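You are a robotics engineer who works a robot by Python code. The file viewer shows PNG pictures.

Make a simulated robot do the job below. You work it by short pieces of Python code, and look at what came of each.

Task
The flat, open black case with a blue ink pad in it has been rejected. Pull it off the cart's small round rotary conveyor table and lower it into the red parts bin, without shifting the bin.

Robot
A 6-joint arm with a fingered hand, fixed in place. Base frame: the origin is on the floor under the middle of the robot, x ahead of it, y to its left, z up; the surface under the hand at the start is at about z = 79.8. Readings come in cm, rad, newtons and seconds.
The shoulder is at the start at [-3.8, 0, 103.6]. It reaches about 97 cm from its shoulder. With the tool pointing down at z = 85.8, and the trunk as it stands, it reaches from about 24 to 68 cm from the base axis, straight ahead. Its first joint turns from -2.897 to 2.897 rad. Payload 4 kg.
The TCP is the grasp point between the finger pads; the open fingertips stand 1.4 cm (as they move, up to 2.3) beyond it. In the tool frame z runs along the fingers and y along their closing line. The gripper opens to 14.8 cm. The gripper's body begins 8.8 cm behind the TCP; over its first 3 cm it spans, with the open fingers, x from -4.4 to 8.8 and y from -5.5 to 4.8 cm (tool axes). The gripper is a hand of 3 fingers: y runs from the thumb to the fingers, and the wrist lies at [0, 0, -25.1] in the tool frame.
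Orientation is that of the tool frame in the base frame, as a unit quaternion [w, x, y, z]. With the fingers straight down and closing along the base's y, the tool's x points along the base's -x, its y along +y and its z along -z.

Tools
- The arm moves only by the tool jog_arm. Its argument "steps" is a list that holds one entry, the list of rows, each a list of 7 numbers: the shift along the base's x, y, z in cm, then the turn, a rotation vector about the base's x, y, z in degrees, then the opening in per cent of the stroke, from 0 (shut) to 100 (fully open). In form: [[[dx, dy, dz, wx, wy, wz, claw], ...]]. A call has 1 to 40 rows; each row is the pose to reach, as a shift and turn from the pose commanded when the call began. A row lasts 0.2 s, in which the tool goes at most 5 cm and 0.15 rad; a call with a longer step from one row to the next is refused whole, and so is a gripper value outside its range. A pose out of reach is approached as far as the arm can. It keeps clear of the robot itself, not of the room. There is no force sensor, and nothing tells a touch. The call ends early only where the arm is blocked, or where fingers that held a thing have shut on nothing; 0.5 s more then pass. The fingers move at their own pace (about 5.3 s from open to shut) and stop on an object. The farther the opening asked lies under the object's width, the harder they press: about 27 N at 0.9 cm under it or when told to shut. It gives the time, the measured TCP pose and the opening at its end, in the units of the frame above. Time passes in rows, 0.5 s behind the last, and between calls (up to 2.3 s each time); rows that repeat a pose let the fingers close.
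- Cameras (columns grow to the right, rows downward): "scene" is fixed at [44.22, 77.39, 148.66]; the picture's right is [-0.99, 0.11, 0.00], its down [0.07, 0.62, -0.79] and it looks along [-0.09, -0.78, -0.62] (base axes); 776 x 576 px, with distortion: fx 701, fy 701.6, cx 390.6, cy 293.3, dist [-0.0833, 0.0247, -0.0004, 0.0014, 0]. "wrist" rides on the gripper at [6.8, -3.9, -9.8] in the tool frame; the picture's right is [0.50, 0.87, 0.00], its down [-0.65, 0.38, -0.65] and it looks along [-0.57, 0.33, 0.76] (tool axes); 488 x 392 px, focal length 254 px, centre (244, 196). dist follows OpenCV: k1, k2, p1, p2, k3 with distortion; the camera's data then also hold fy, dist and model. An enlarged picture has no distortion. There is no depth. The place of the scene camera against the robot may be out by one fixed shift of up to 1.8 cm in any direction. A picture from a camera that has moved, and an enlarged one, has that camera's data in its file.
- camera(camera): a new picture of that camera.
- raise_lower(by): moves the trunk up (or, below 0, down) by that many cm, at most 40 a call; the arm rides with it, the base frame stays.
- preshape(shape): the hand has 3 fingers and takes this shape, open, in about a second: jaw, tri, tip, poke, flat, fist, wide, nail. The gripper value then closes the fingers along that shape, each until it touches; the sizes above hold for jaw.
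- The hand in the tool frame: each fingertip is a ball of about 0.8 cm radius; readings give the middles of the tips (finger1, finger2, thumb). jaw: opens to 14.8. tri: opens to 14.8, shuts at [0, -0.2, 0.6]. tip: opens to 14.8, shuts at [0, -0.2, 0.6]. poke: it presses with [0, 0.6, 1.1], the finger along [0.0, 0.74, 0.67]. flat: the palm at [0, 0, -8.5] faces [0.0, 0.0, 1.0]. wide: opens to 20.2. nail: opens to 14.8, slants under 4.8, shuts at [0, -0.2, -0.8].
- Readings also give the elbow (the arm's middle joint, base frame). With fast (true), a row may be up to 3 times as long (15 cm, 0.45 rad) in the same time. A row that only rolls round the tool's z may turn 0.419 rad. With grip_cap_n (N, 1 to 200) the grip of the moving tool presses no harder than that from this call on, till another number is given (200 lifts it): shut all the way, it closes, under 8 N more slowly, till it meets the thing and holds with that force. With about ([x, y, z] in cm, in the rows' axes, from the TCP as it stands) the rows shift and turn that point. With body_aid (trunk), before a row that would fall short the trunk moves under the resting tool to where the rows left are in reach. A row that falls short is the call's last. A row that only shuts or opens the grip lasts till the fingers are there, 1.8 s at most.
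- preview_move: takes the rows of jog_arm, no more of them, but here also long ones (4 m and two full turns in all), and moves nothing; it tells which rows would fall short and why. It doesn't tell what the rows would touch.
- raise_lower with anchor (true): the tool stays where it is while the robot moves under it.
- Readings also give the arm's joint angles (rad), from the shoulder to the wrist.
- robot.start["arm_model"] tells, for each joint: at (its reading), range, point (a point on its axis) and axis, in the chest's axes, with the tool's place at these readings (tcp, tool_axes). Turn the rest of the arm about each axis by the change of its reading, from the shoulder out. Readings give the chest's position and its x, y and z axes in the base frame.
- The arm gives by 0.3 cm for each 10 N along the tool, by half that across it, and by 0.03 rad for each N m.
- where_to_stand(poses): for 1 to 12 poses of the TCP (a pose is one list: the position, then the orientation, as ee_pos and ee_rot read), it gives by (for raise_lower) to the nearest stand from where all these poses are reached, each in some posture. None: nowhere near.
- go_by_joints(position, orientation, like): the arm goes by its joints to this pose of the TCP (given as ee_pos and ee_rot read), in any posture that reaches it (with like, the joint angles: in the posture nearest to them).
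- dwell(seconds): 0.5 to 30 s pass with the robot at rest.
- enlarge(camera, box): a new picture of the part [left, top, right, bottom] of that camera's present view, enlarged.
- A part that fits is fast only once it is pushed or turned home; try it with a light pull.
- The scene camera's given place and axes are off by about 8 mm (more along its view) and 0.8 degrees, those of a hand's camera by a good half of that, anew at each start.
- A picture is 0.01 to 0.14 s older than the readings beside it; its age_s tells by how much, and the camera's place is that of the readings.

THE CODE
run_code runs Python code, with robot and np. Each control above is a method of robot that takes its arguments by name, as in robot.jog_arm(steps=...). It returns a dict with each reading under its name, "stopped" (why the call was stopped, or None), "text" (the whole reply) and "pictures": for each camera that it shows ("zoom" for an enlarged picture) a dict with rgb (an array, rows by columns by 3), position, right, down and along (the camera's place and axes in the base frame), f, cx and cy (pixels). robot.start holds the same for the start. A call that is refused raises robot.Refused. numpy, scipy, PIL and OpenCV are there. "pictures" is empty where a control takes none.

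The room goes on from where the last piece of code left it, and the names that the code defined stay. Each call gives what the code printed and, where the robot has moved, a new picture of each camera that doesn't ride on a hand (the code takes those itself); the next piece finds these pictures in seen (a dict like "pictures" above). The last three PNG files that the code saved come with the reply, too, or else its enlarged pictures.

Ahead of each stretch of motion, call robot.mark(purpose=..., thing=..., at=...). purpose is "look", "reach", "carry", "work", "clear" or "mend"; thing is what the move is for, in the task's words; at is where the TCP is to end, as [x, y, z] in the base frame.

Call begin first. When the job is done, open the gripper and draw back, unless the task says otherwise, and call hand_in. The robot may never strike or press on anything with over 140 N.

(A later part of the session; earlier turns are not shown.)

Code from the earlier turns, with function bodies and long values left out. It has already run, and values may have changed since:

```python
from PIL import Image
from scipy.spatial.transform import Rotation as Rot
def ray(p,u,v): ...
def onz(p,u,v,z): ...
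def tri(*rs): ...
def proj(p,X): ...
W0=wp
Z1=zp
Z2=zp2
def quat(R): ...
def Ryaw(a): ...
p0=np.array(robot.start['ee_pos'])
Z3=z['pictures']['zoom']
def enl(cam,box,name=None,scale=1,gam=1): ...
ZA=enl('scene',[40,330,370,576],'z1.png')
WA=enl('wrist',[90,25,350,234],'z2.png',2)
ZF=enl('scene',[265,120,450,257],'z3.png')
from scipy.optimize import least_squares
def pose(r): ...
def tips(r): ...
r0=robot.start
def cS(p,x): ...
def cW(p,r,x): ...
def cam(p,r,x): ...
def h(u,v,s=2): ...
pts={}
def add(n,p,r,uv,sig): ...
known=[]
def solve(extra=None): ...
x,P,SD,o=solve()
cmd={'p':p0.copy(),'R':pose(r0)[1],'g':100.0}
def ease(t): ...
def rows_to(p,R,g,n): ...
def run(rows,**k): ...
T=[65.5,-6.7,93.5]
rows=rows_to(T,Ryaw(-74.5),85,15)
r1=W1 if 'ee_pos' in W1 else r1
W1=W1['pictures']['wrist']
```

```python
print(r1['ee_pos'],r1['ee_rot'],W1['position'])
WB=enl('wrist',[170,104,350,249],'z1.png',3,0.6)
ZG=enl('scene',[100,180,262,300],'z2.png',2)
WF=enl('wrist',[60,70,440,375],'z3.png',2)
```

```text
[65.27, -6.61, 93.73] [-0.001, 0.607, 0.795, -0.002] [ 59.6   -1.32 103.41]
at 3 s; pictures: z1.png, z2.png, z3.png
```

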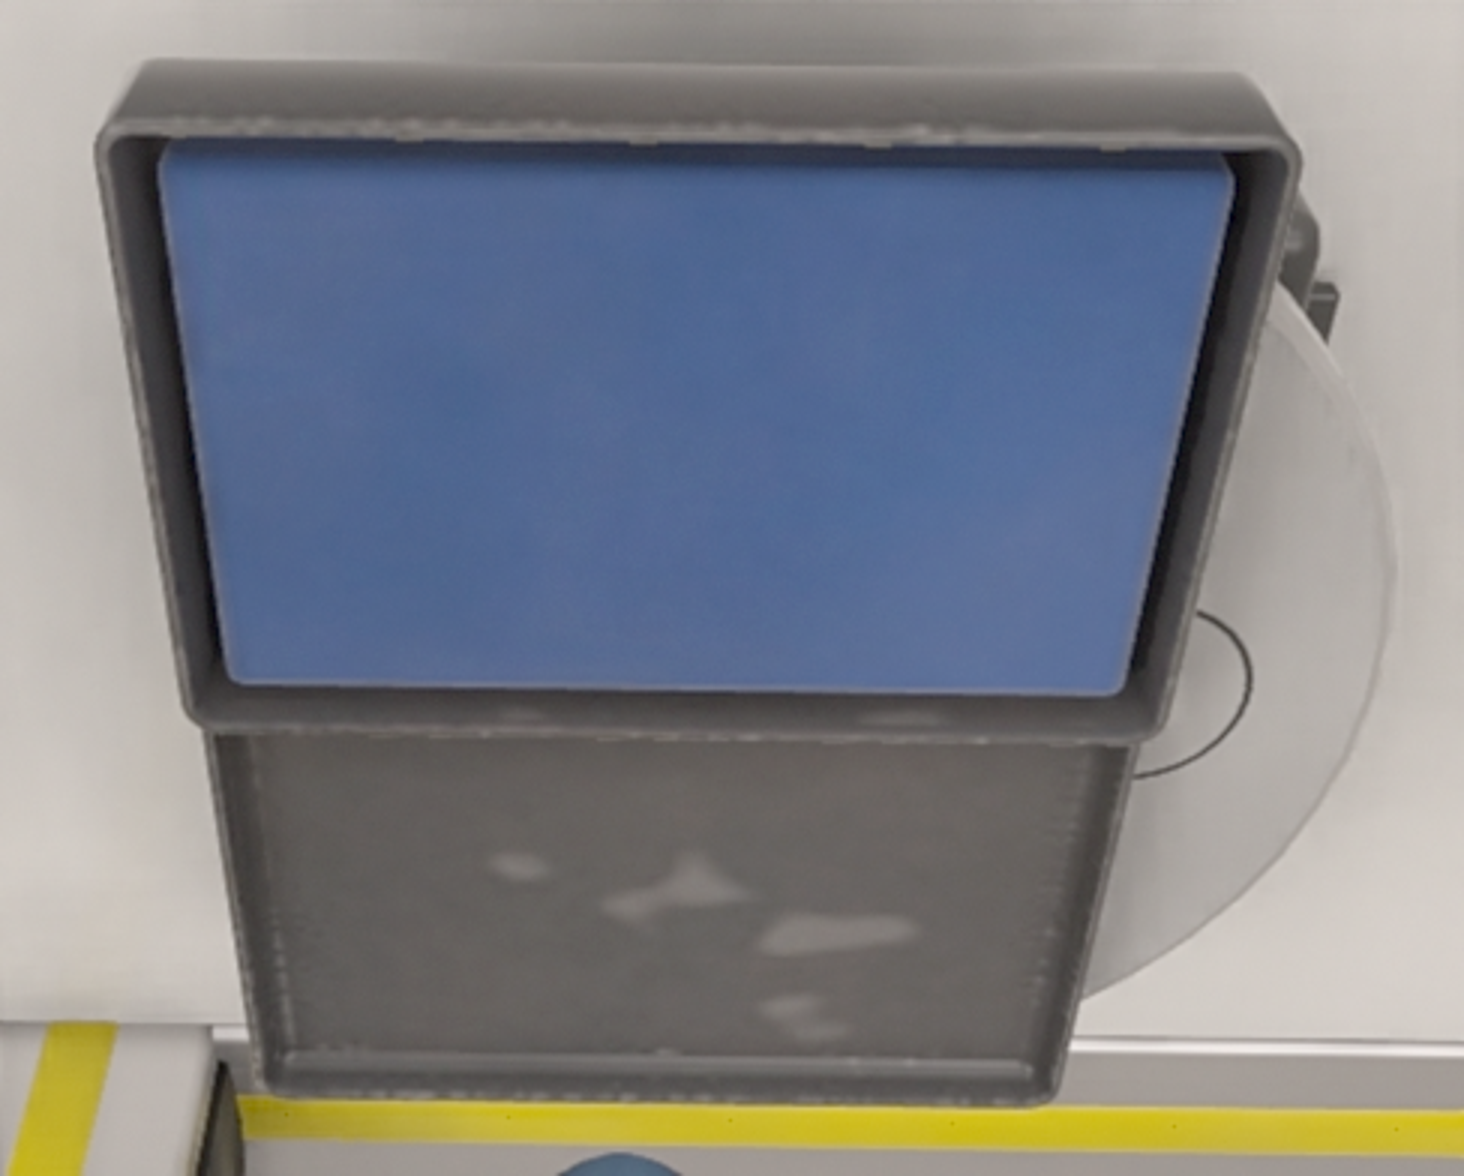

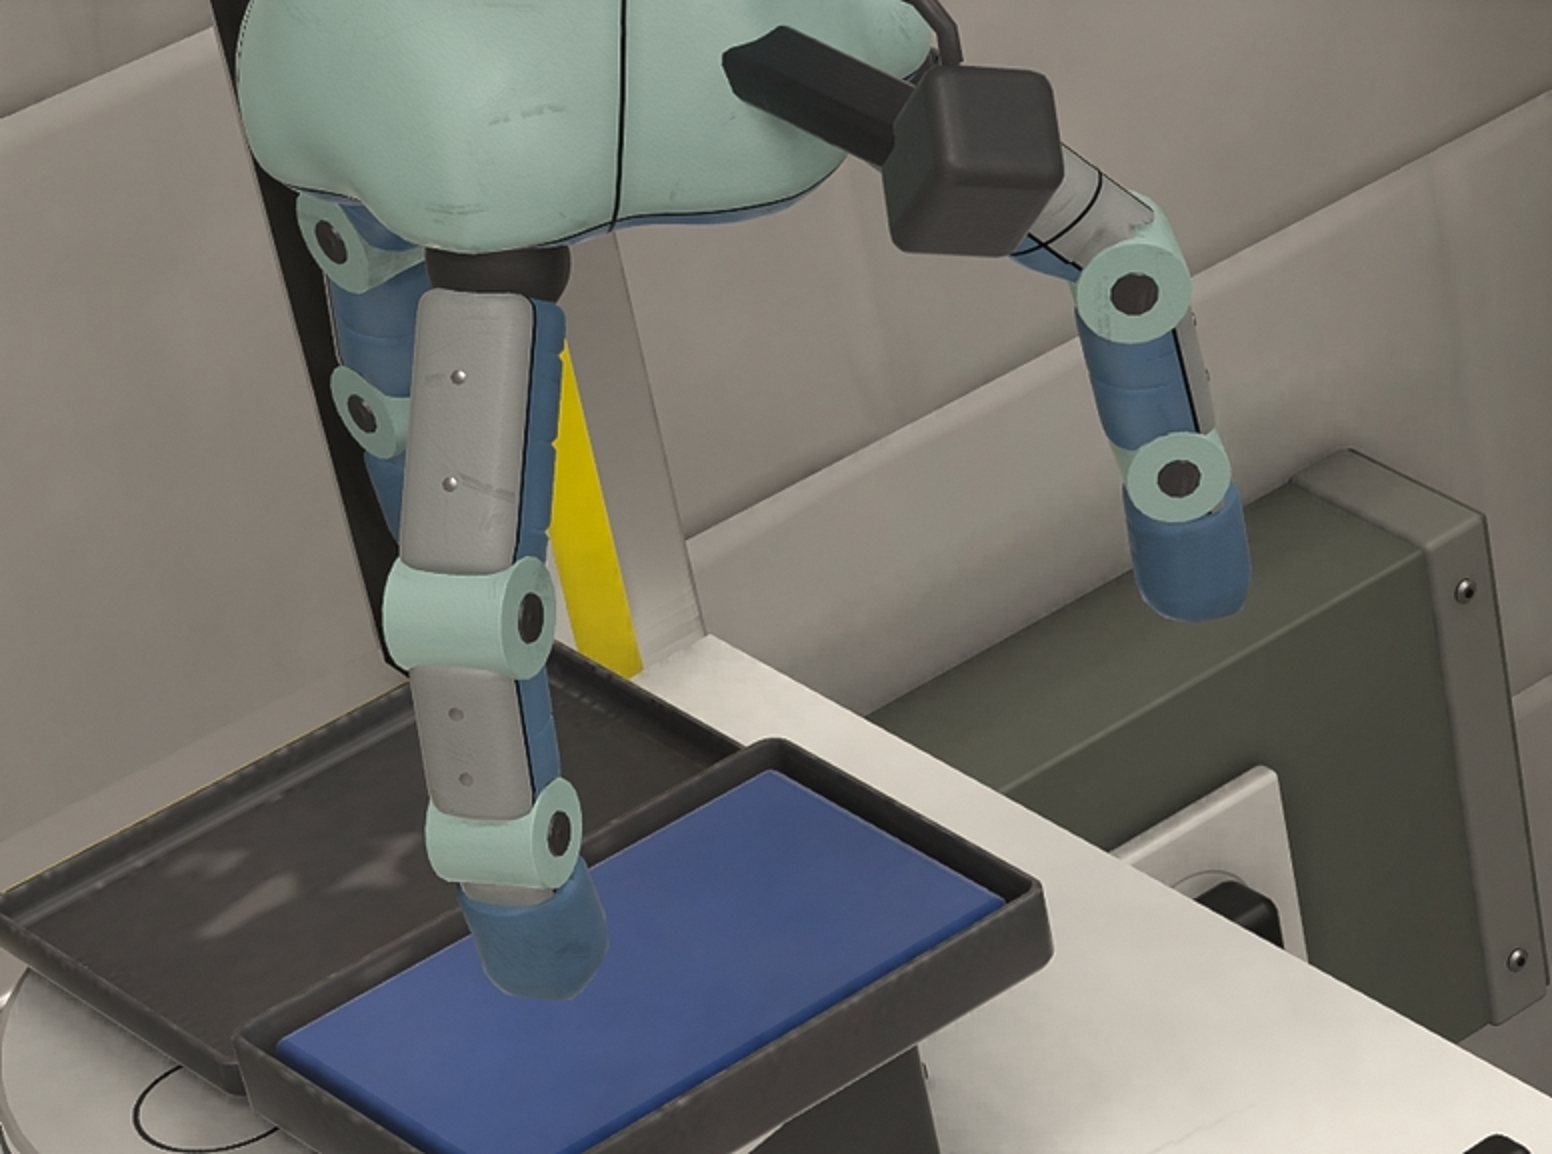

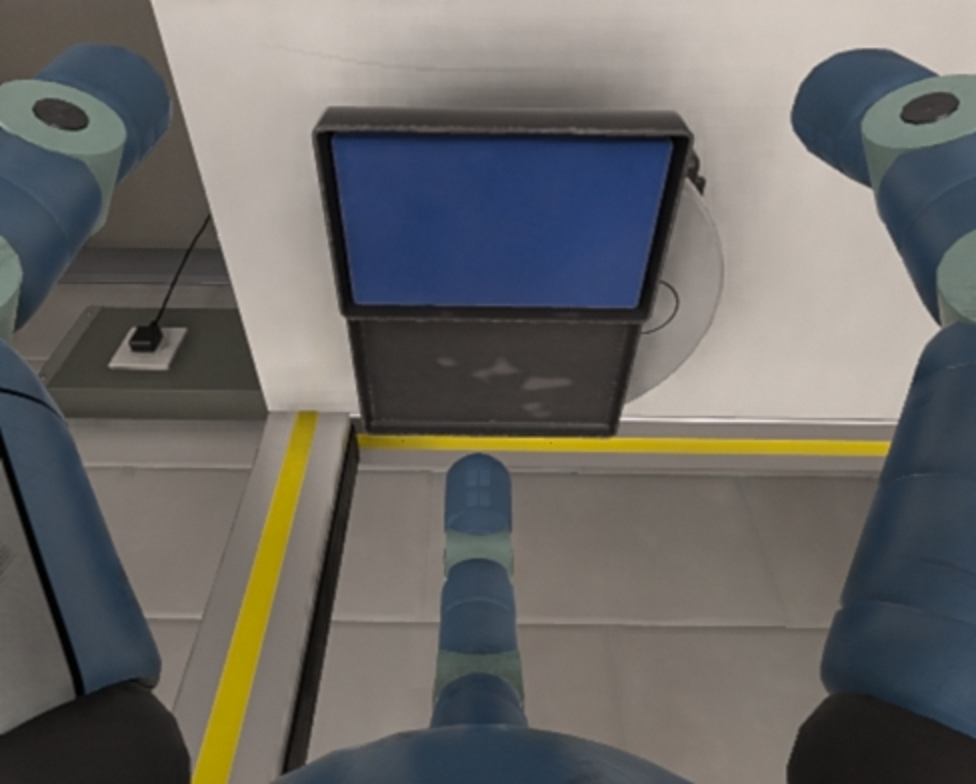

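```python
pts.pop('caseFR')
for n,a,b in [('kFR',(1462,484),(104,132)),('kBR',(1120,297),(192,724)),('kBL',(426,678),(1158,738)),('kFL',(768,897),(1293,147)),
 ('lR',(798,153),(264,1092)),('lL',(105,512),(1053,1101)),('blR',(1116,336),(231,682)),('blL',(478,690),(1122,693)),
 ('m1',(757,402),(519,866)),('m2',(612,455),(690,885)),('m3',(445,512),(830,935)),('cart',(1036,162),(-165,1018)),('ystripe',(949,208),(50,1022)),
 ('kFRb',(1479,578),(150,60)),('kFLb',(790,988),(1243,75))]:
    if n=='cart':
        add(n,Z3,None,h(*a),1.5); add(n,WF,r1,h(267,411),1); continue
    add(n,Z3,None,h(*a),2.0); add(n,WB,r1,h(*b,3),1.2)
add('kFR',W0,r0,h(44,196),1.5)
t1=tips(r1)
known.append((t1[0],ZG,None,np.array(h(543,940)),5));known.append((t1[2],ZG,None,np.array(h(1194,568)),5))
for X,a in zip(t1,[(852,108),(478,486),(110,102)]): known.append((X,WF,r1,np.array(h(*a)),3))
def ex(P):
    z=np.array([P[k][2] for k in('kFR','kBR','kBL','kFL')]); return list((z-z.mean())/0.05)+[(P['cart'][2]-79.8)/0.3,(P['ystripe'][2]-P['cart'][2])/0.1]
x,P,SD,o=solve(ex); print(x[:3],np.degrees(x[3:6]),x[6:9],np.degrees(x[9:]),o.cost)
for n in P:
    if n[0]!='p' or n=='p1': print(n,P[n],SD[n])
for X,p,r,uv,s_ in known: print(proj(cam(p,r,x),X)-uv)
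u=(P['kFL']-P['kFR']+P['kBL']-P['kBR'])/2; v=(P['kBL']-P['kFL']+P['kBR']-P['kFR'])/2
print(np.linalg.norm(u),np.linalg.norm(v),np.degrees(np.arctan2(u[1],u[0])),np.degrees(np.arctan2(v[1],v[0])))
```

```text
[-0.39  2.53  0.8 ] [-0.6   0.21 -0.21] [-0.02  0.08 -0.17] [ 0.71 -0.21 -0.3 ] 24.738143347823048
p1 [62.91 14.19 81.04] [0.14 0.16 0.24]
c1 [45.35  6.06 81.05] [0.08 0.15 0.24]
c2 [51.61 12.31 81.08] [0.09 0.14 0.23]
c3 [62.43  1.52 81.15] [0.12 0.22 0.25]
c4 [48.58  8.09 82.23] [0.09 0.14 0.23]
c5 [50.63 10.19 82.23] [0.08 0.14 0.22]
c6 [52.06  4.6  82.23] [0.09 0.17 0.24]
c7 [54.18  6.72 82.2 ] [0.09 0.16 0.24]
kFR [ 61.97 -10.26  85.95] [0.07 0.09 0.14]
kBR [ 66.87 -15.2   85.93] [0.1  0.12 0.14]
kBL [74.42 -7.54 85.96] [0.12 0.11 0.13]
kFL [69.5  -2.68 85.94] [0.09 0.09 0.13]
lR [ 71.99 -20.36  85.15] [0.16 0.27 0.25]
lL [ 79.49 -12.56  85.27] [0.14 0.14 0.16]
blR [ 66.91 -14.64  85.65] [0.11 0.18 0.21]
blL [73.81 -7.53 85.74] [0.12 0.1  0.14]
m1 [ 71.81 -15.14  84.6 ] [0.13 0.17 0.2 ]
m2 [ 73.33 -13.57  84.95] [0.14 0.16 0.19]
m3 [ 75.47 -13.07  84.6 ] [0.13 0.14 0.17]
cart [ 70.93 -28.73  79.37] [0.19 0.49 0.39]
ystripe [ 72.07 -27.62  79.37] [0.2  0.45 0.38]
kFRb [ 62.   -10.02  84.67] [0.07 0.11 0.16]
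kFLb [69.44 -2.75 84.4 ] [0.1  0.09 0.14]
[-1.15 -0.97]
[1.85 2.24]
[-1.68  0.41]
[-4.79  1.14]
[-1.94 -0.65]
[ 0.34 -0.92]
[-3.57 -5.3 ]
[-5.01 -1.42]
[ 9.21 -0.89]
[2.34 0.61]
[ 3.14 -1.5 ]
10.719883123954357 6.9364813802868355 45.32503881228337 -44.9447294844891
at 3 s; pictures: none, as the robot has not moved
```

```python
def totool(r,X):
    p,R=pose(r); return R.inv().apply(X-p)
for n,a,b,ang in [('f1 mid',(530,618),(934,347),30),('f1 dist',(560,833),(843,224),30),('th mid',(1134,293),(50,342),-90),('th dist',(1179,478),(166,228),-90)]:
    X,e=tri(ray(cS(ZG,x),*h(*a)),ray(cW(W1,r1,x),*h(*b))); t=totool(r1,X); print(n,t,Rot.from_euler('z',-ang,degrees=True).apply(t),e[0])
for n,a,b,ang in [('f1 mid',(604,237),(912,346),30),('f1 dist',(648,363),(871,212),30)]:
    X,e=tri(ray(cS(ZF,x),*a),ray(cW(W0,r0,x),*h(*b))); t=totool(r0,X); print(n,t,Rot.from_euler('z',-ang,degrees=True).apply(t),e[0])
for n,a,b in [('A',(160,264),(579,361)),('B',(374,414),(790,320))]:
    print(n,tri(ray(cS(Z2,x),*a),ray(cW(W0,r0,x),*h(*b))))
ZB=enl('scene',[268,312,520,500],'z1.png',2,0.7)
ZB2=enl('scene',[268,400,500,572],'z2.png',2,0.7)
```

```text
f1 mid [ 6.13  2.58 -4.61] [ 6.6  -0.83 -4.61] 0.017598022271536336
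f1 dist [ 6.55  2.9  -1.26] [ 7.13 -0.76 -1.26] 0.0060773214891771685
th mid [ 0.64 -6.96 -4.73] [ 6.96  0.64 -4.73] 0.025982808624112088
th dist [ 0.6  -7.15 -1.37] [ 7.15  0.6  -1.37] 0.014221181795088788
f1 mid [ 5.91  3.11 -4.15] [ 6.68 -0.26 -4.15] 0.44009896873491244
f1 dist [ 6.95  3.57 -0.93] [ 7.8  -0.39 -0.93] 0.40626696277661695
A (array([49.82, 28.37, 92.17]), [np.float64(0.017134247142432182), np.float64(0.01713424714242692)])
B (array([39.66, 38.73, 92.09]), [np.float64(0.07857687852751764), np.float64(0.0785768785275136)])
at 3 s; pictures: z1.png, z2.png
```

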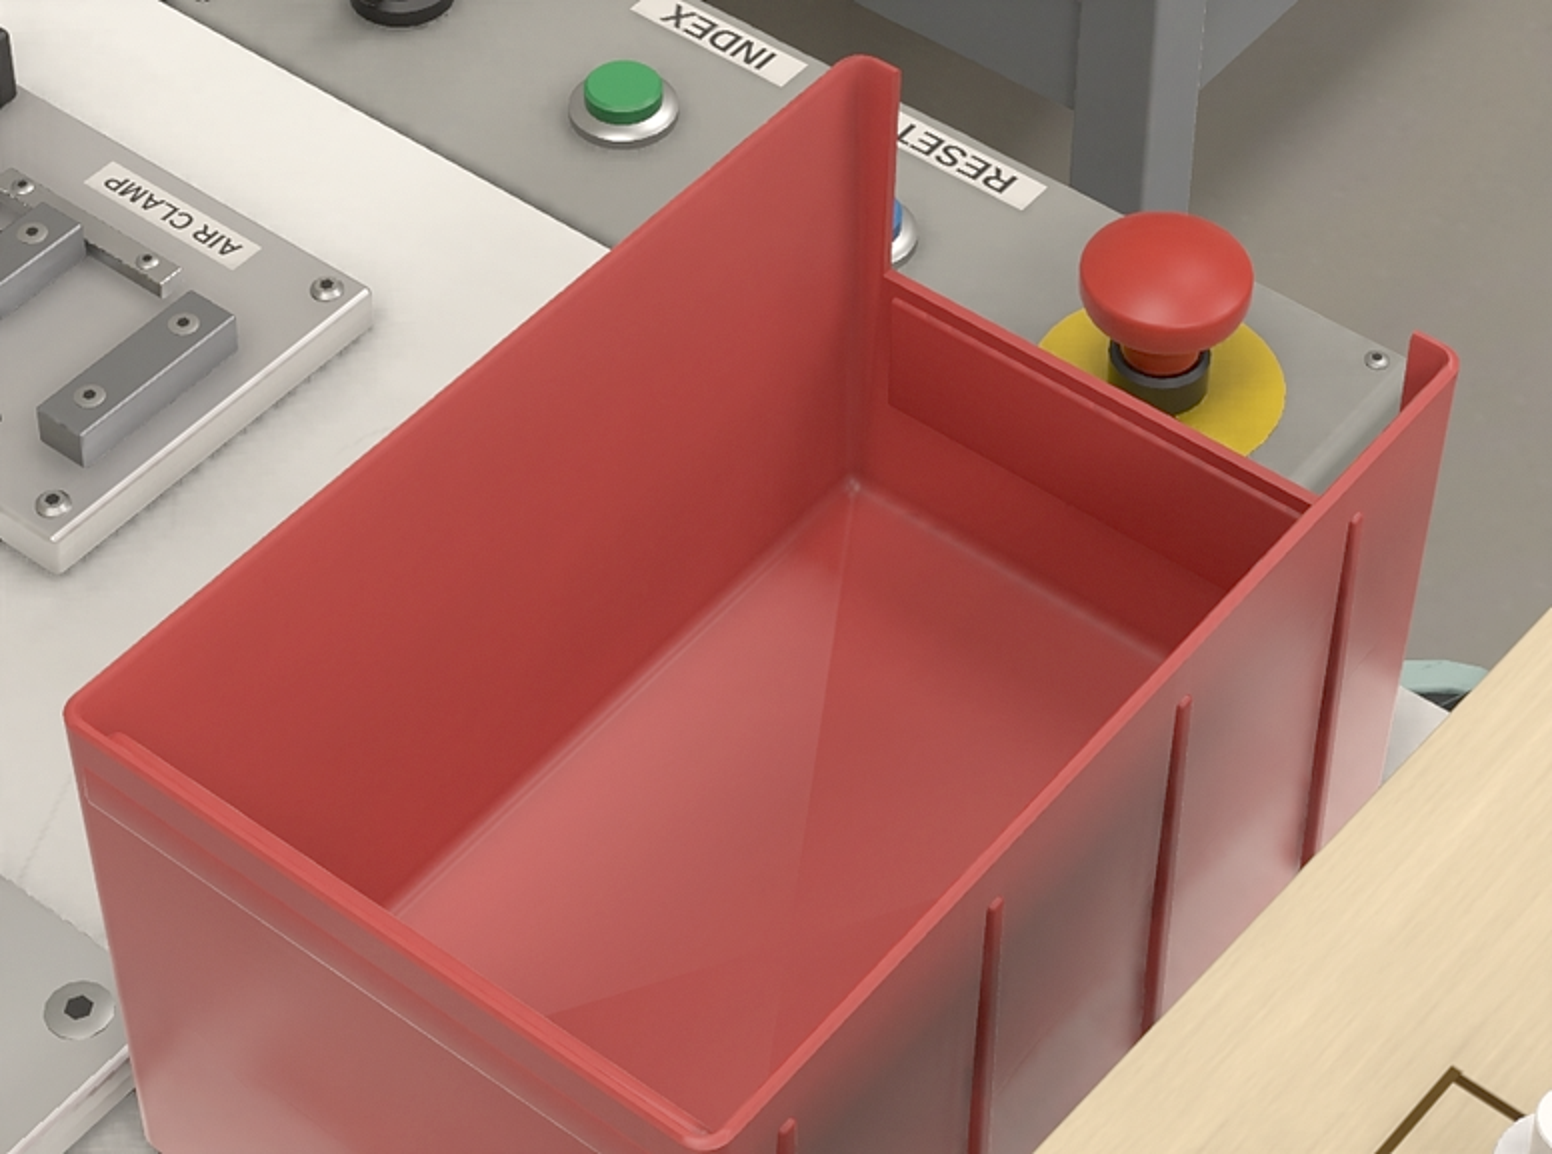

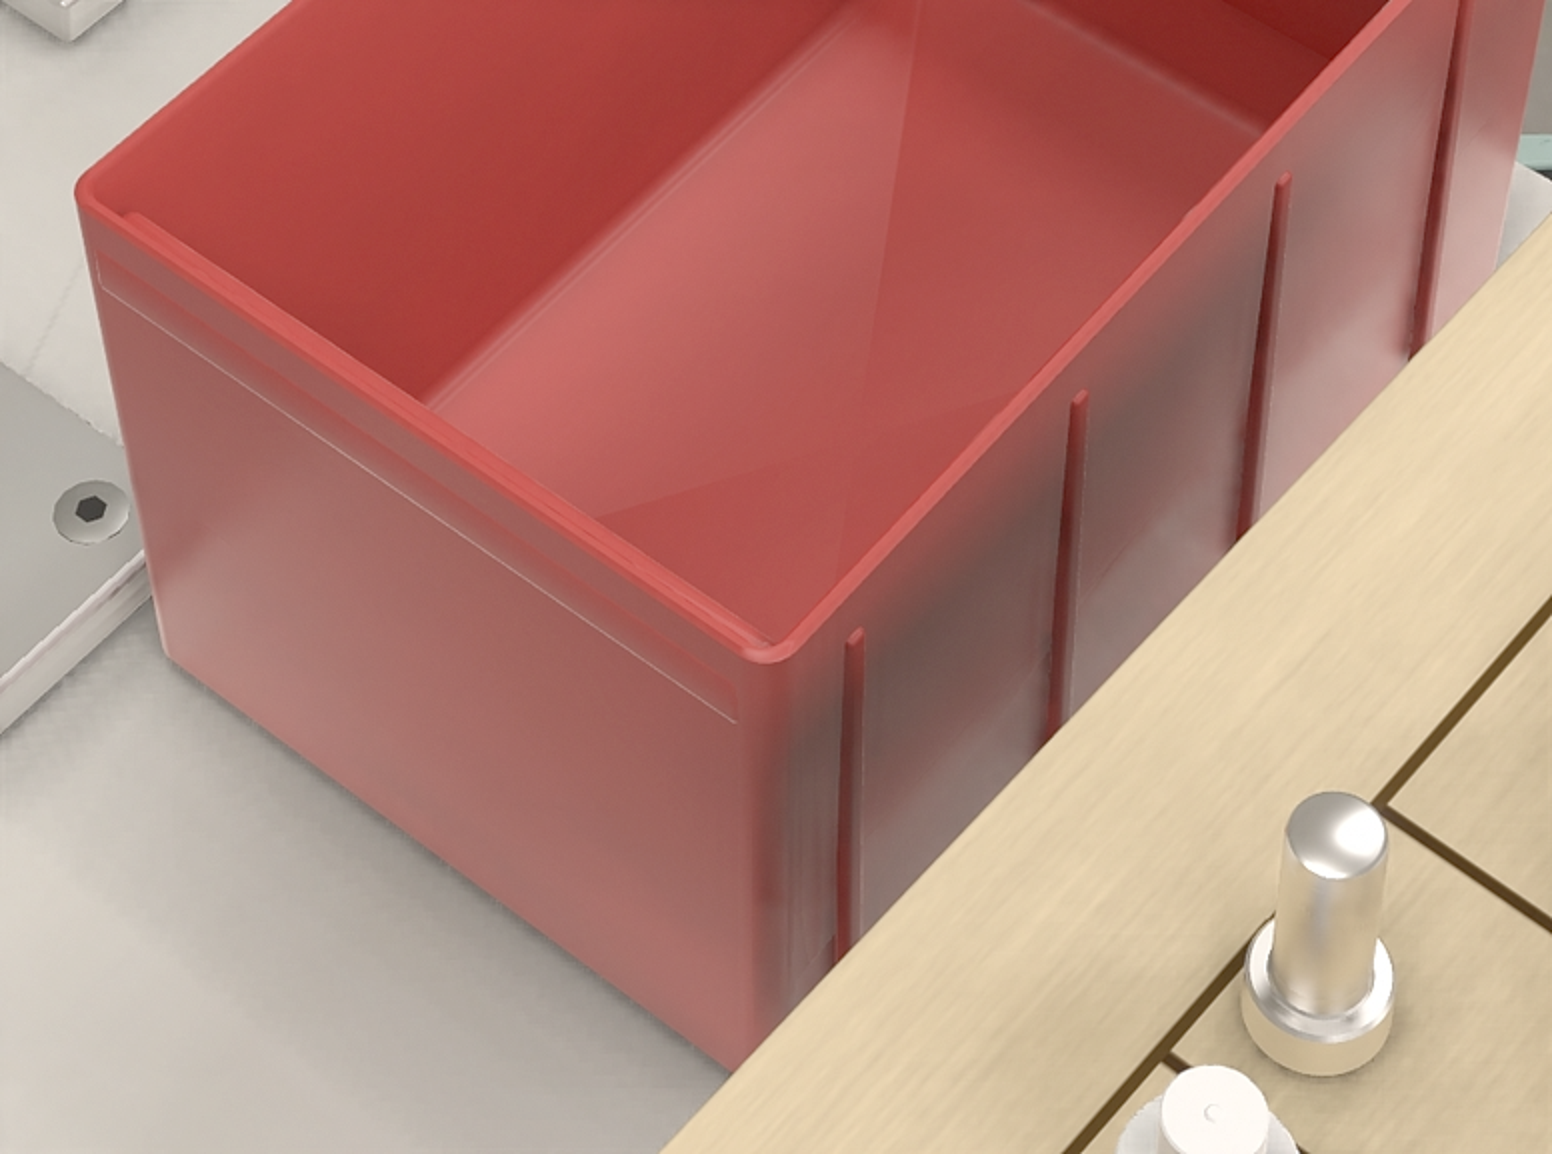

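```python
Bc=cS(ZB,x)
a_=np.array([1,1,0])/2**.5; b_=np.array([-1,1,0])/2**.5
def ab(X): return np.array([X@a_,X@b_,X[2]])
for zz in (92.0,92.4):
  print('z',zz)
  for n,uv in [('right wall outer near back',(100,672)),('right wall outer front',(830,72)),('left wall inner back',(760,1081)),('left wall outer back',(770,1092)),('left inner front',(1400,413)),('left outer front',(1410,418)),('back outer',(200,815)),('back outer',(600,1088)),('back lip inner',(300,848)),('front tab R',(900,70)),('front tab L',(1416,331)),('front L outer',(1450,347))]:
    print(n,ab(onz(Bc,*h(*uv),zz)))
print('floor corner',ab(onz(Bc,*h(853,488),80.2)),'floor edge',ab(onz(Bc,*h(400,910),80.2)),ab(onz(Bc,*h(1150,660),80.2)))
print('outer bottom',ab(onz(cS(ZB2,x),*h(168,657),79.85)),ab(onz(cS(ZB2,x),*h(730,1070),79.85)))
for z_ in (85,86,87): print('front low',ab(onz(Bc,*h(893,270),z_)))
Wc=cW(WB,r1,x)
U=np.array([np.cos(np.radians(45.2)),np.sin(np.radians(45.2)),0]);V=np.array([U[1],-U[0],0]);C=np.mean([P[k] for k in('kFR','kBR','kBL','kFL')],0)
print(C)
for n,uv in [('R',(99,190)),('R',(179,690)),('L',(1297,200)),('L',(1172,700)),('F',(300,119)),('F',(1100,130)),('B',(300,735)),('B',(1100,746))]:
    X=onz(Wc,*h(*uv,3),85.9)-C; print(n,X@U,X@V)
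print('lid',[( (P[k]-C)@U,(P[k]-C)@V) for k in ('lR','lL')])
# turntable rim
R_=[onz(cS(Z3,x),*h(*a),84.4) for a in [(150,605),(118,700),(150,810),(300,905),(500,947),(680,937)]]+[onz(Wc,*h(*a,3),84.4) for a in [(1340,400),(1392,560),(1350,750),(1220,915),(1090,995)]]
R_=np.array(R_);o2=least_squares(lambda c:np.linalg.norm(R_[:,:2]-c[:2],axis=1)-c[2],[73,-10,7]);print(o2.x,o2.fun,(np.r_[o2.x[:2],0]-C)@U,(np.r_[o2.x[:2],0]-C)@V)
```

```text
z 92.0
right wall outer near back [ 54.36 -15.61  92.  ]
right wall outer front [ 33.11 -15.6   92.  ]
left wall inner back [53.87 -0.98 92.  ]
left wall outer back [53.94 -0.72 92.  ]
left inner front [34.29 -0.95 92.  ]
left outer front [34.29 -0.73 92.  ]
back outer [ 55.58 -11.93  92.  ]
back outer [55.59 -2.91 92.  ]
back lip inner [ 55.03 -10.09  92.  ]
front tab R [ 32.15 -14.49  92.  ]
front tab L [32.16 -1.9  92.  ]
front L outer [32.14 -1.15 92.  ]
z 92.4
right wall outer near back [ 54.59 -15.33  92.4 ]
right wall outer front [ 33.49 -15.31  92.4 ]
left wall inner back [54.1  -0.79 92.4 ]
left wall outer back [54.17 -0.53 92.4 ]
left inner front [34.66 -0.77 92.4 ]
left outer front [34.66 -0.55 92.4 ]
back outer [ 55.8  -11.67  92.4 ]
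back outer [55.81 -2.72 92.4 ]
back lip inner [55.26 -9.85 92.4 ]
front tab R [ 32.53 -14.22  92.4 ]
front tab L [32.55 -1.71 92.4 ]
front L outer [32.52 -0.97 92.4 ]
floor corner [ 33.1  -14.76  80.2 ] floor edge [ 48.26 -14.72  80.2 ] [33.18 -6.63 80.2 ]
outer bottom [ 55.28 -14.88  79.85] [55.24 -1.86 79.85]
front low [ 31.   -15.35  85.  ]
front low [ 31.88 -14.71  86.  ]
front low [ 32.76 -14.08  87.  ]
[68.19 -8.92 85.95]
R -5.471418404472247 -2.8826600523912562
R -5.491705101700743 3.0416265598157675
L 5.514192801382678 -2.935823486889303
L 5.468610424029878 2.973762165823216
F -3.5553911022674556 -3.590617414875011
F 3.611221647436937 -3.581842989001855
B -4.206239190854717 3.669683536100549
B 4.78815046371724 3.6542848324869097
lid [(np.float64(-5.439950625999799), np.float64(10.761368479577829)), (np.float64(5.379478156458965), np.float64(10.581435860580827))]
[ 72.08 -10.85   6.94] [ 0.01  0.03  0.02 -0.11 -0.01  0.02 -0.    0.05  0.02  0.02 -0.05] 1.3723648575207508 4.116408395722371
at 3 s; pictures: none, as the robot has not moved
```

```python
Rg=Rot.from_rotvec(-2*U,degrees=True)*Ryaw(-74.8)
G=C-1.40*V; G[2]=86.4
def rows_path(fn,R,g,n,rot_end=1.0):
    w=(R*cmd['R'].inv()).as_rotvec(degrees=True); out=[]
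    for i in range(1,n+1):
        t=i/n; e=ease(min(1,t/rot_end))
        out.append([float(v) for v in list(fn(ease(t))-cmd['p'])+list(w*e)+[cmd['g']+(g-cmd['g'])*e]])
    return out
def bez(*Ps):
    Ps=[np.array(p,float) for p in Ps]
    def f(t):
        Q=Ps
        while len(Q)>1: Q=[(1-t)*a+t*b for a,b in zip(Q,Q[1:])]
        return Q[0]
    return f
rows=rows_path(bez(cmd['p'],G+[0,0,5],G+[0,0,3],G),Rg,85,9,0.7)
pv=robot.preview_move(steps=[rows])['text'];print(G,pv)
if pv.startswith('every'):
    robot.mark(purpose='reach',thing='black case with the blue ink pad',at=[float(G[0]),float(G[1]),85.9])
    r2=run(rows)
    W2=robot.camera(camera='wrist')['pictures']['wrist']
    Image.fromarray(W2['rgb']).resize((1464,1176),Image.BICUBIC).save('w1.png')
    ZH=enl('scene',[88,215,228,319],'z2.png',2,0.7)
    for X in tips(r2): print((X-C)@U,(X-C)@V,X[2])
```

```text
[67.2  -7.93 86.4 ] every row is in reach
fingertips at the last pose, as now bent (base frame): [[68.9, -1.2, 85.7], [72.1, -13.0, 86.1], [60.3, -9.9, 85.7]]
time_s: 5.5
ee_pos: [67.06, -7.97, 86.48]
ee_rot: [0.018, 0.606, 0.796, -0.006]
width: 12.46
shape: jaw
fingertips: [[6.1, 3.56, 0.59], [-6.08, 3.5, 0.59], [-0.05, -7.08, 0.61]]
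joint angles: [0.106, 0.99, 0.0, 0.597, -0.007, 1.346, -0.372]
elbow: [31.74, -3.13, 114.24]
joints allow a turn about the tool's z of: [3.316, -2.618]
trunk travel left (down, up): [-18.7, 13.0]
chest position: [-6.64, -0.05, 104.18]
chest axes: [[0.983, 0.0, -0.1836], [0.0, 1.0, 0.0], [0.1836, 0.0, 0.983]]
stopped None cmd [67.2  -7.93 86.4 ]
5.991940714626267 -4.97383600934217 85.71513577544017
-0.10517128577188915 5.561382739787669 86.15147413335038
-6.29725995393555 -4.918207298057606 85.78550888323352
at 6 s; pictures: scene, w1.png, z2.png
```

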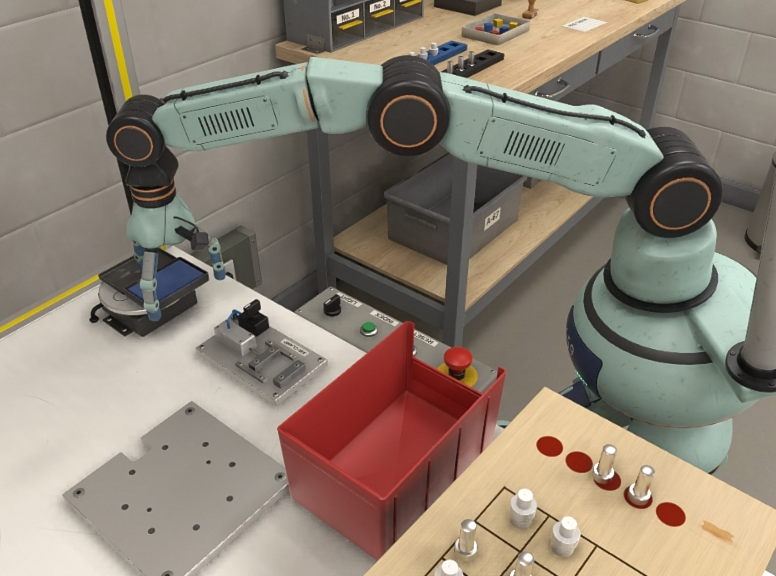

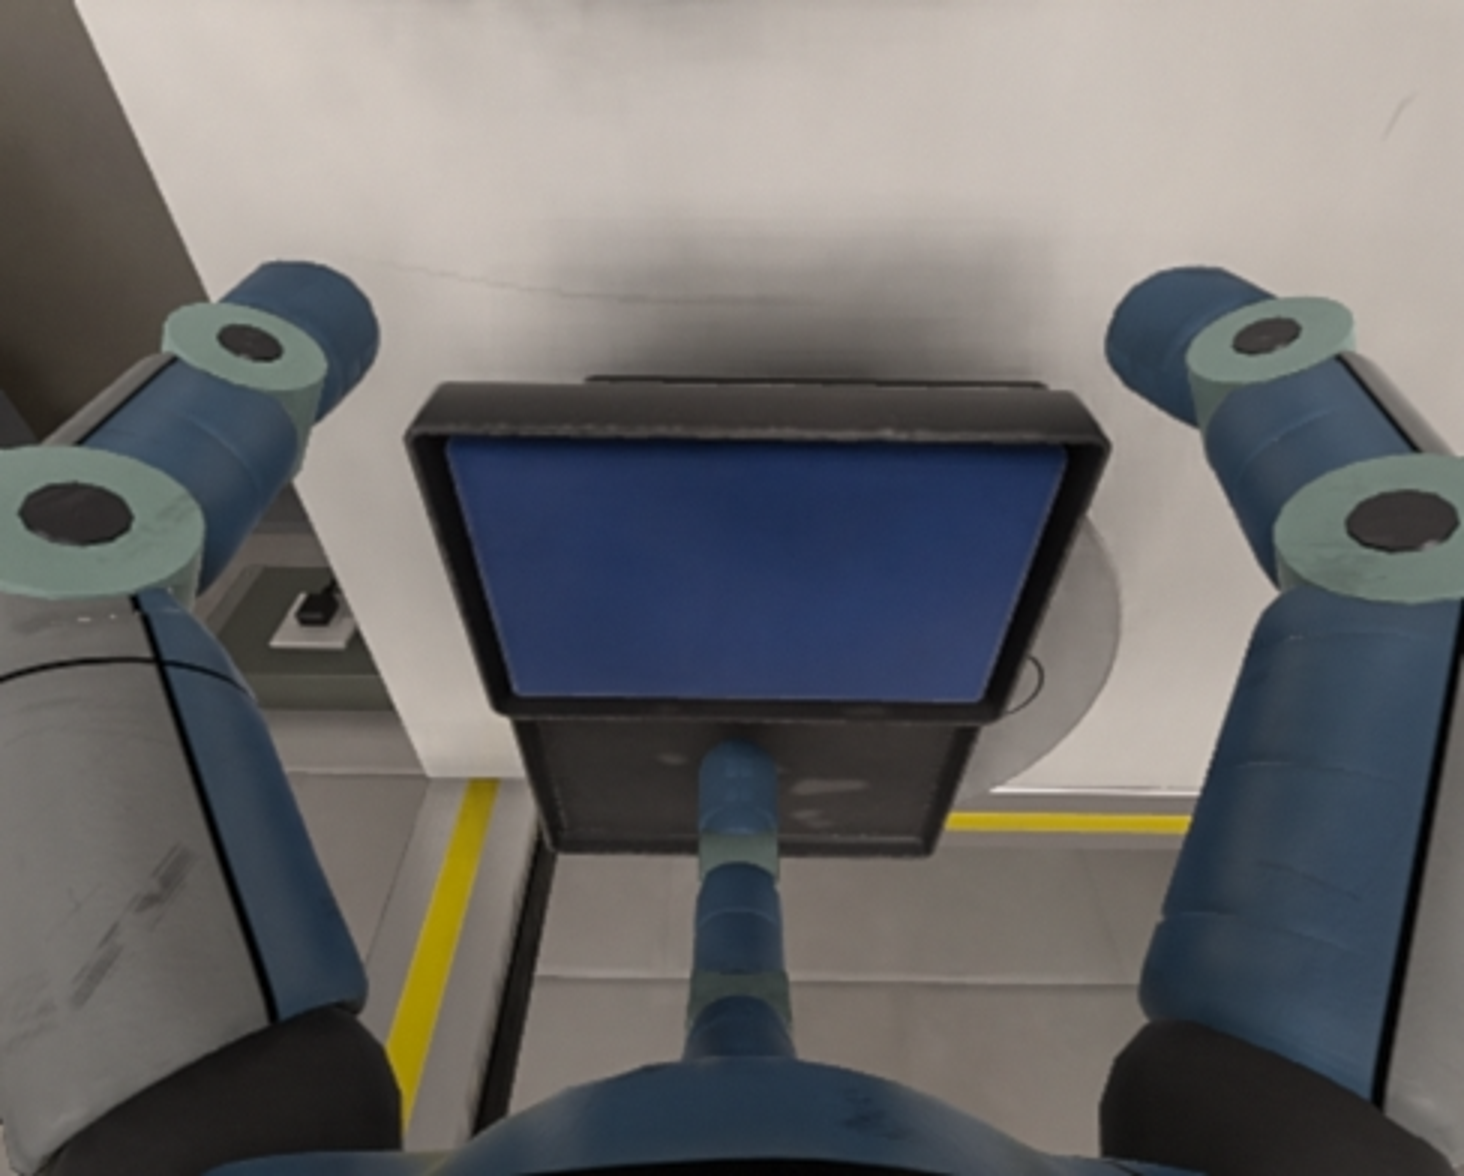

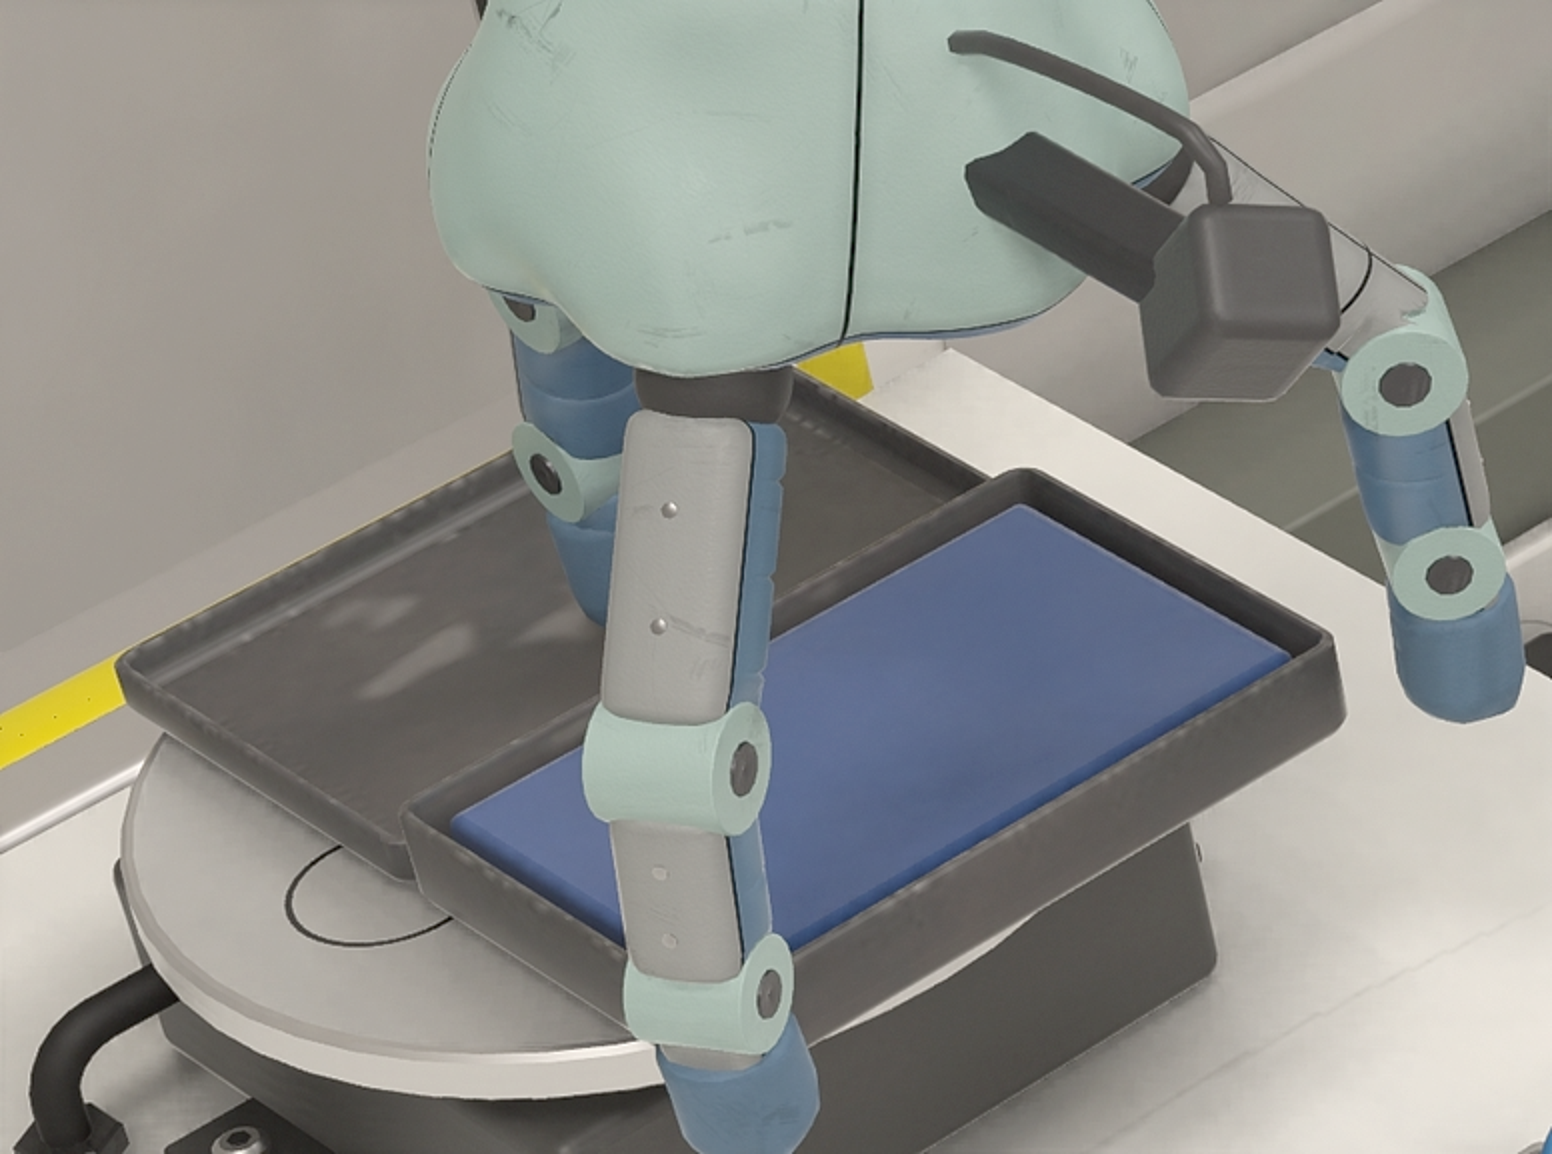

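```python
for n,b in [('kFR',(409,434)),('kFL',(1107,444)),('kBR',(498,711)),('kBL',(997,718)),('lR',(557,851)),('lL',(930,855)),('blR',(517,694)),('blL',(981,701)),('m1',(673,758)),('m3',(828,786)),('cart',(427,776)),('ystripe',(471,779))]:
    add(n,W2,r2,h(*b,3),0.6)
t2=tips(r2)
known.append((t2[0],ZH,None,np.array(h(745,1095)),5));known.append((t2[2],ZH,None,np.array(h(1460,660)),5))
x,P,SD,o=solve(ex); print(x[:3],np.degrees(x[3:6]),x[6:9],np.degrees(x[9:]),o.cost)
for n in P:
    if n[0] in 'klmb' or n in('p1','cart'): print(n,P[n],SD[n])
C=np.mean([P[k] for k in('kFR','kBR','kBL','kFL')],0);print(C)
for X in t2: print((X-C)@U,(X-C)@V,X[2])
for X,p,r,uv,s_ in known[-2:]: print(proj(cam(p,r,x),X)-uv)
```

```text
[-0.19  3.19  1.07] [-0.67  0.41 -0.25] [-0.04  0.09 -0.35] [ 0.8   0.06 -0.3 ] 38.96087580759827
p1 [63.01 14.16 80.69] [0.12 0.13 0.19]
kFR [ 61.99 -10.37  85.77] [0.07 0.09 0.12]
kBR [ 66.95 -15.35  85.73] [0.09 0.12 0.13]
kBL [74.55 -7.57 85.77] [0.1  0.11 0.12]
kFL [69.63 -2.66 85.77] [0.08 0.09 0.11]
lR [ 72.14 -20.53  84.97] [0.14 0.22 0.18]
lL [ 79.69 -12.68  85.04] [0.11 0.13 0.14]
blR [ 67.01 -14.82  85.43] [0.09 0.15 0.16]
blL [73.96 -7.56 85.58] [0.1  0.1  0.13]
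m1 [ 71.95 -15.29  84.37] [0.11 0.14 0.16]
m2 [ 73.47 -13.68  84.77] [0.11 0.14 0.16]
m3 [ 75.62 -13.11  84.44] [0.11 0.13 0.14]
cart [ 70.99 -28.97  79.16] [0.17 0.37 0.27]
kFRb [ 62.01 -10.09  84.51] [0.07 0.1  0.14]
kFLb [69.55 -2.71 84.27] [0.09 0.09 0.13]
[68.28 -8.99 85.76]
5.975454948510802 -5.086393913937523 85.71513577544017
-0.12165705188735418 5.448824835192317 86.15147413335038
-6.313745720051015 -5.030765202652958 85.78550888323352
[  1.22 -11.  ]
[-4.23 -5.84]
at 6 s; pictures: none, as the robot has not moved
```

```python
d=0.2*U+0.08*V+np.array([0,0,-0.72])
def row(d,g,w=(0,0,0)): return [float(v) for v in list(d)+list(w)+[g]]
rows=[row(d*0.5,84),row(d,82),row(d,78),row(d,74),row(d,70),row(d,66),row(d,66)]
print(robot.preview_move(steps=[rows])['text'])
robot.mark(purpose='reach',thing='black case with the blue ink pad',at=[float(v) for v in cmd['p']+d])
r3=run(rows,grip_cap_n=15)
W3=robot.camera(camera='wrist')['pictures']['wrist']
Image.fromarray(W3['rgb']).resize((1464,1176),Image.BICUBIC).save('w1.png')
ZI=enl('scene',[88,220,228,324],'z2.png',2,0.7)
for X,t in zip(tips(r3),r3['fingertips']): print((X-C)@U,(X-C)@V,X[2],np.hypot(*t[:2]))
```

```text
every row is in reach
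fingertips at the last pose, as now bent (base frame): [[69.1, -1.1, 85.0], [72.3, -12.9, 85.4], [60.5, -9.8, 85.0]]
time_s: 7.8
ee_pos: [67.3, -7.99, 86.18]
ee_rot: [0.024, 0.605, 0.796, -0.004]
width: 9.35
shape: jaw
fingertips: [[4.32, 2.41, 0.54], [-5.09, 3.07, 0.64], [0.1, -5.6, 0.61]]
joint angles: [0.103, 0.997, 0.0, 0.592, -0.014, 1.333, -0.368]
elbow: [32.02, -3.82, 114.14]
joints allow a turn about the tool's z of: [3.316, -2.618]
trunk travel left (down, up): [-18.7, 13.0]
chest position: [-6.75, -0.03, 104.1]
chest axes: [[0.9831, 0.0, -0.1828], [0.0, 1.0, -0.0001], [0.1828, 0.0001, 0.9831]]
stopped None cmd [67.39 -7.85 85.68]
4.248255380383587 -3.9302608492348257 85.50934196332256 4.946766620733184
0.16342276206209866 4.567115240604791 85.8294076880087 5.9441567947018354
-4.800571536013629 -4.22564431673337 85.43948465007654 5.600892785976178
at 8 s; pictures: scene, w1.png, z2.png
```

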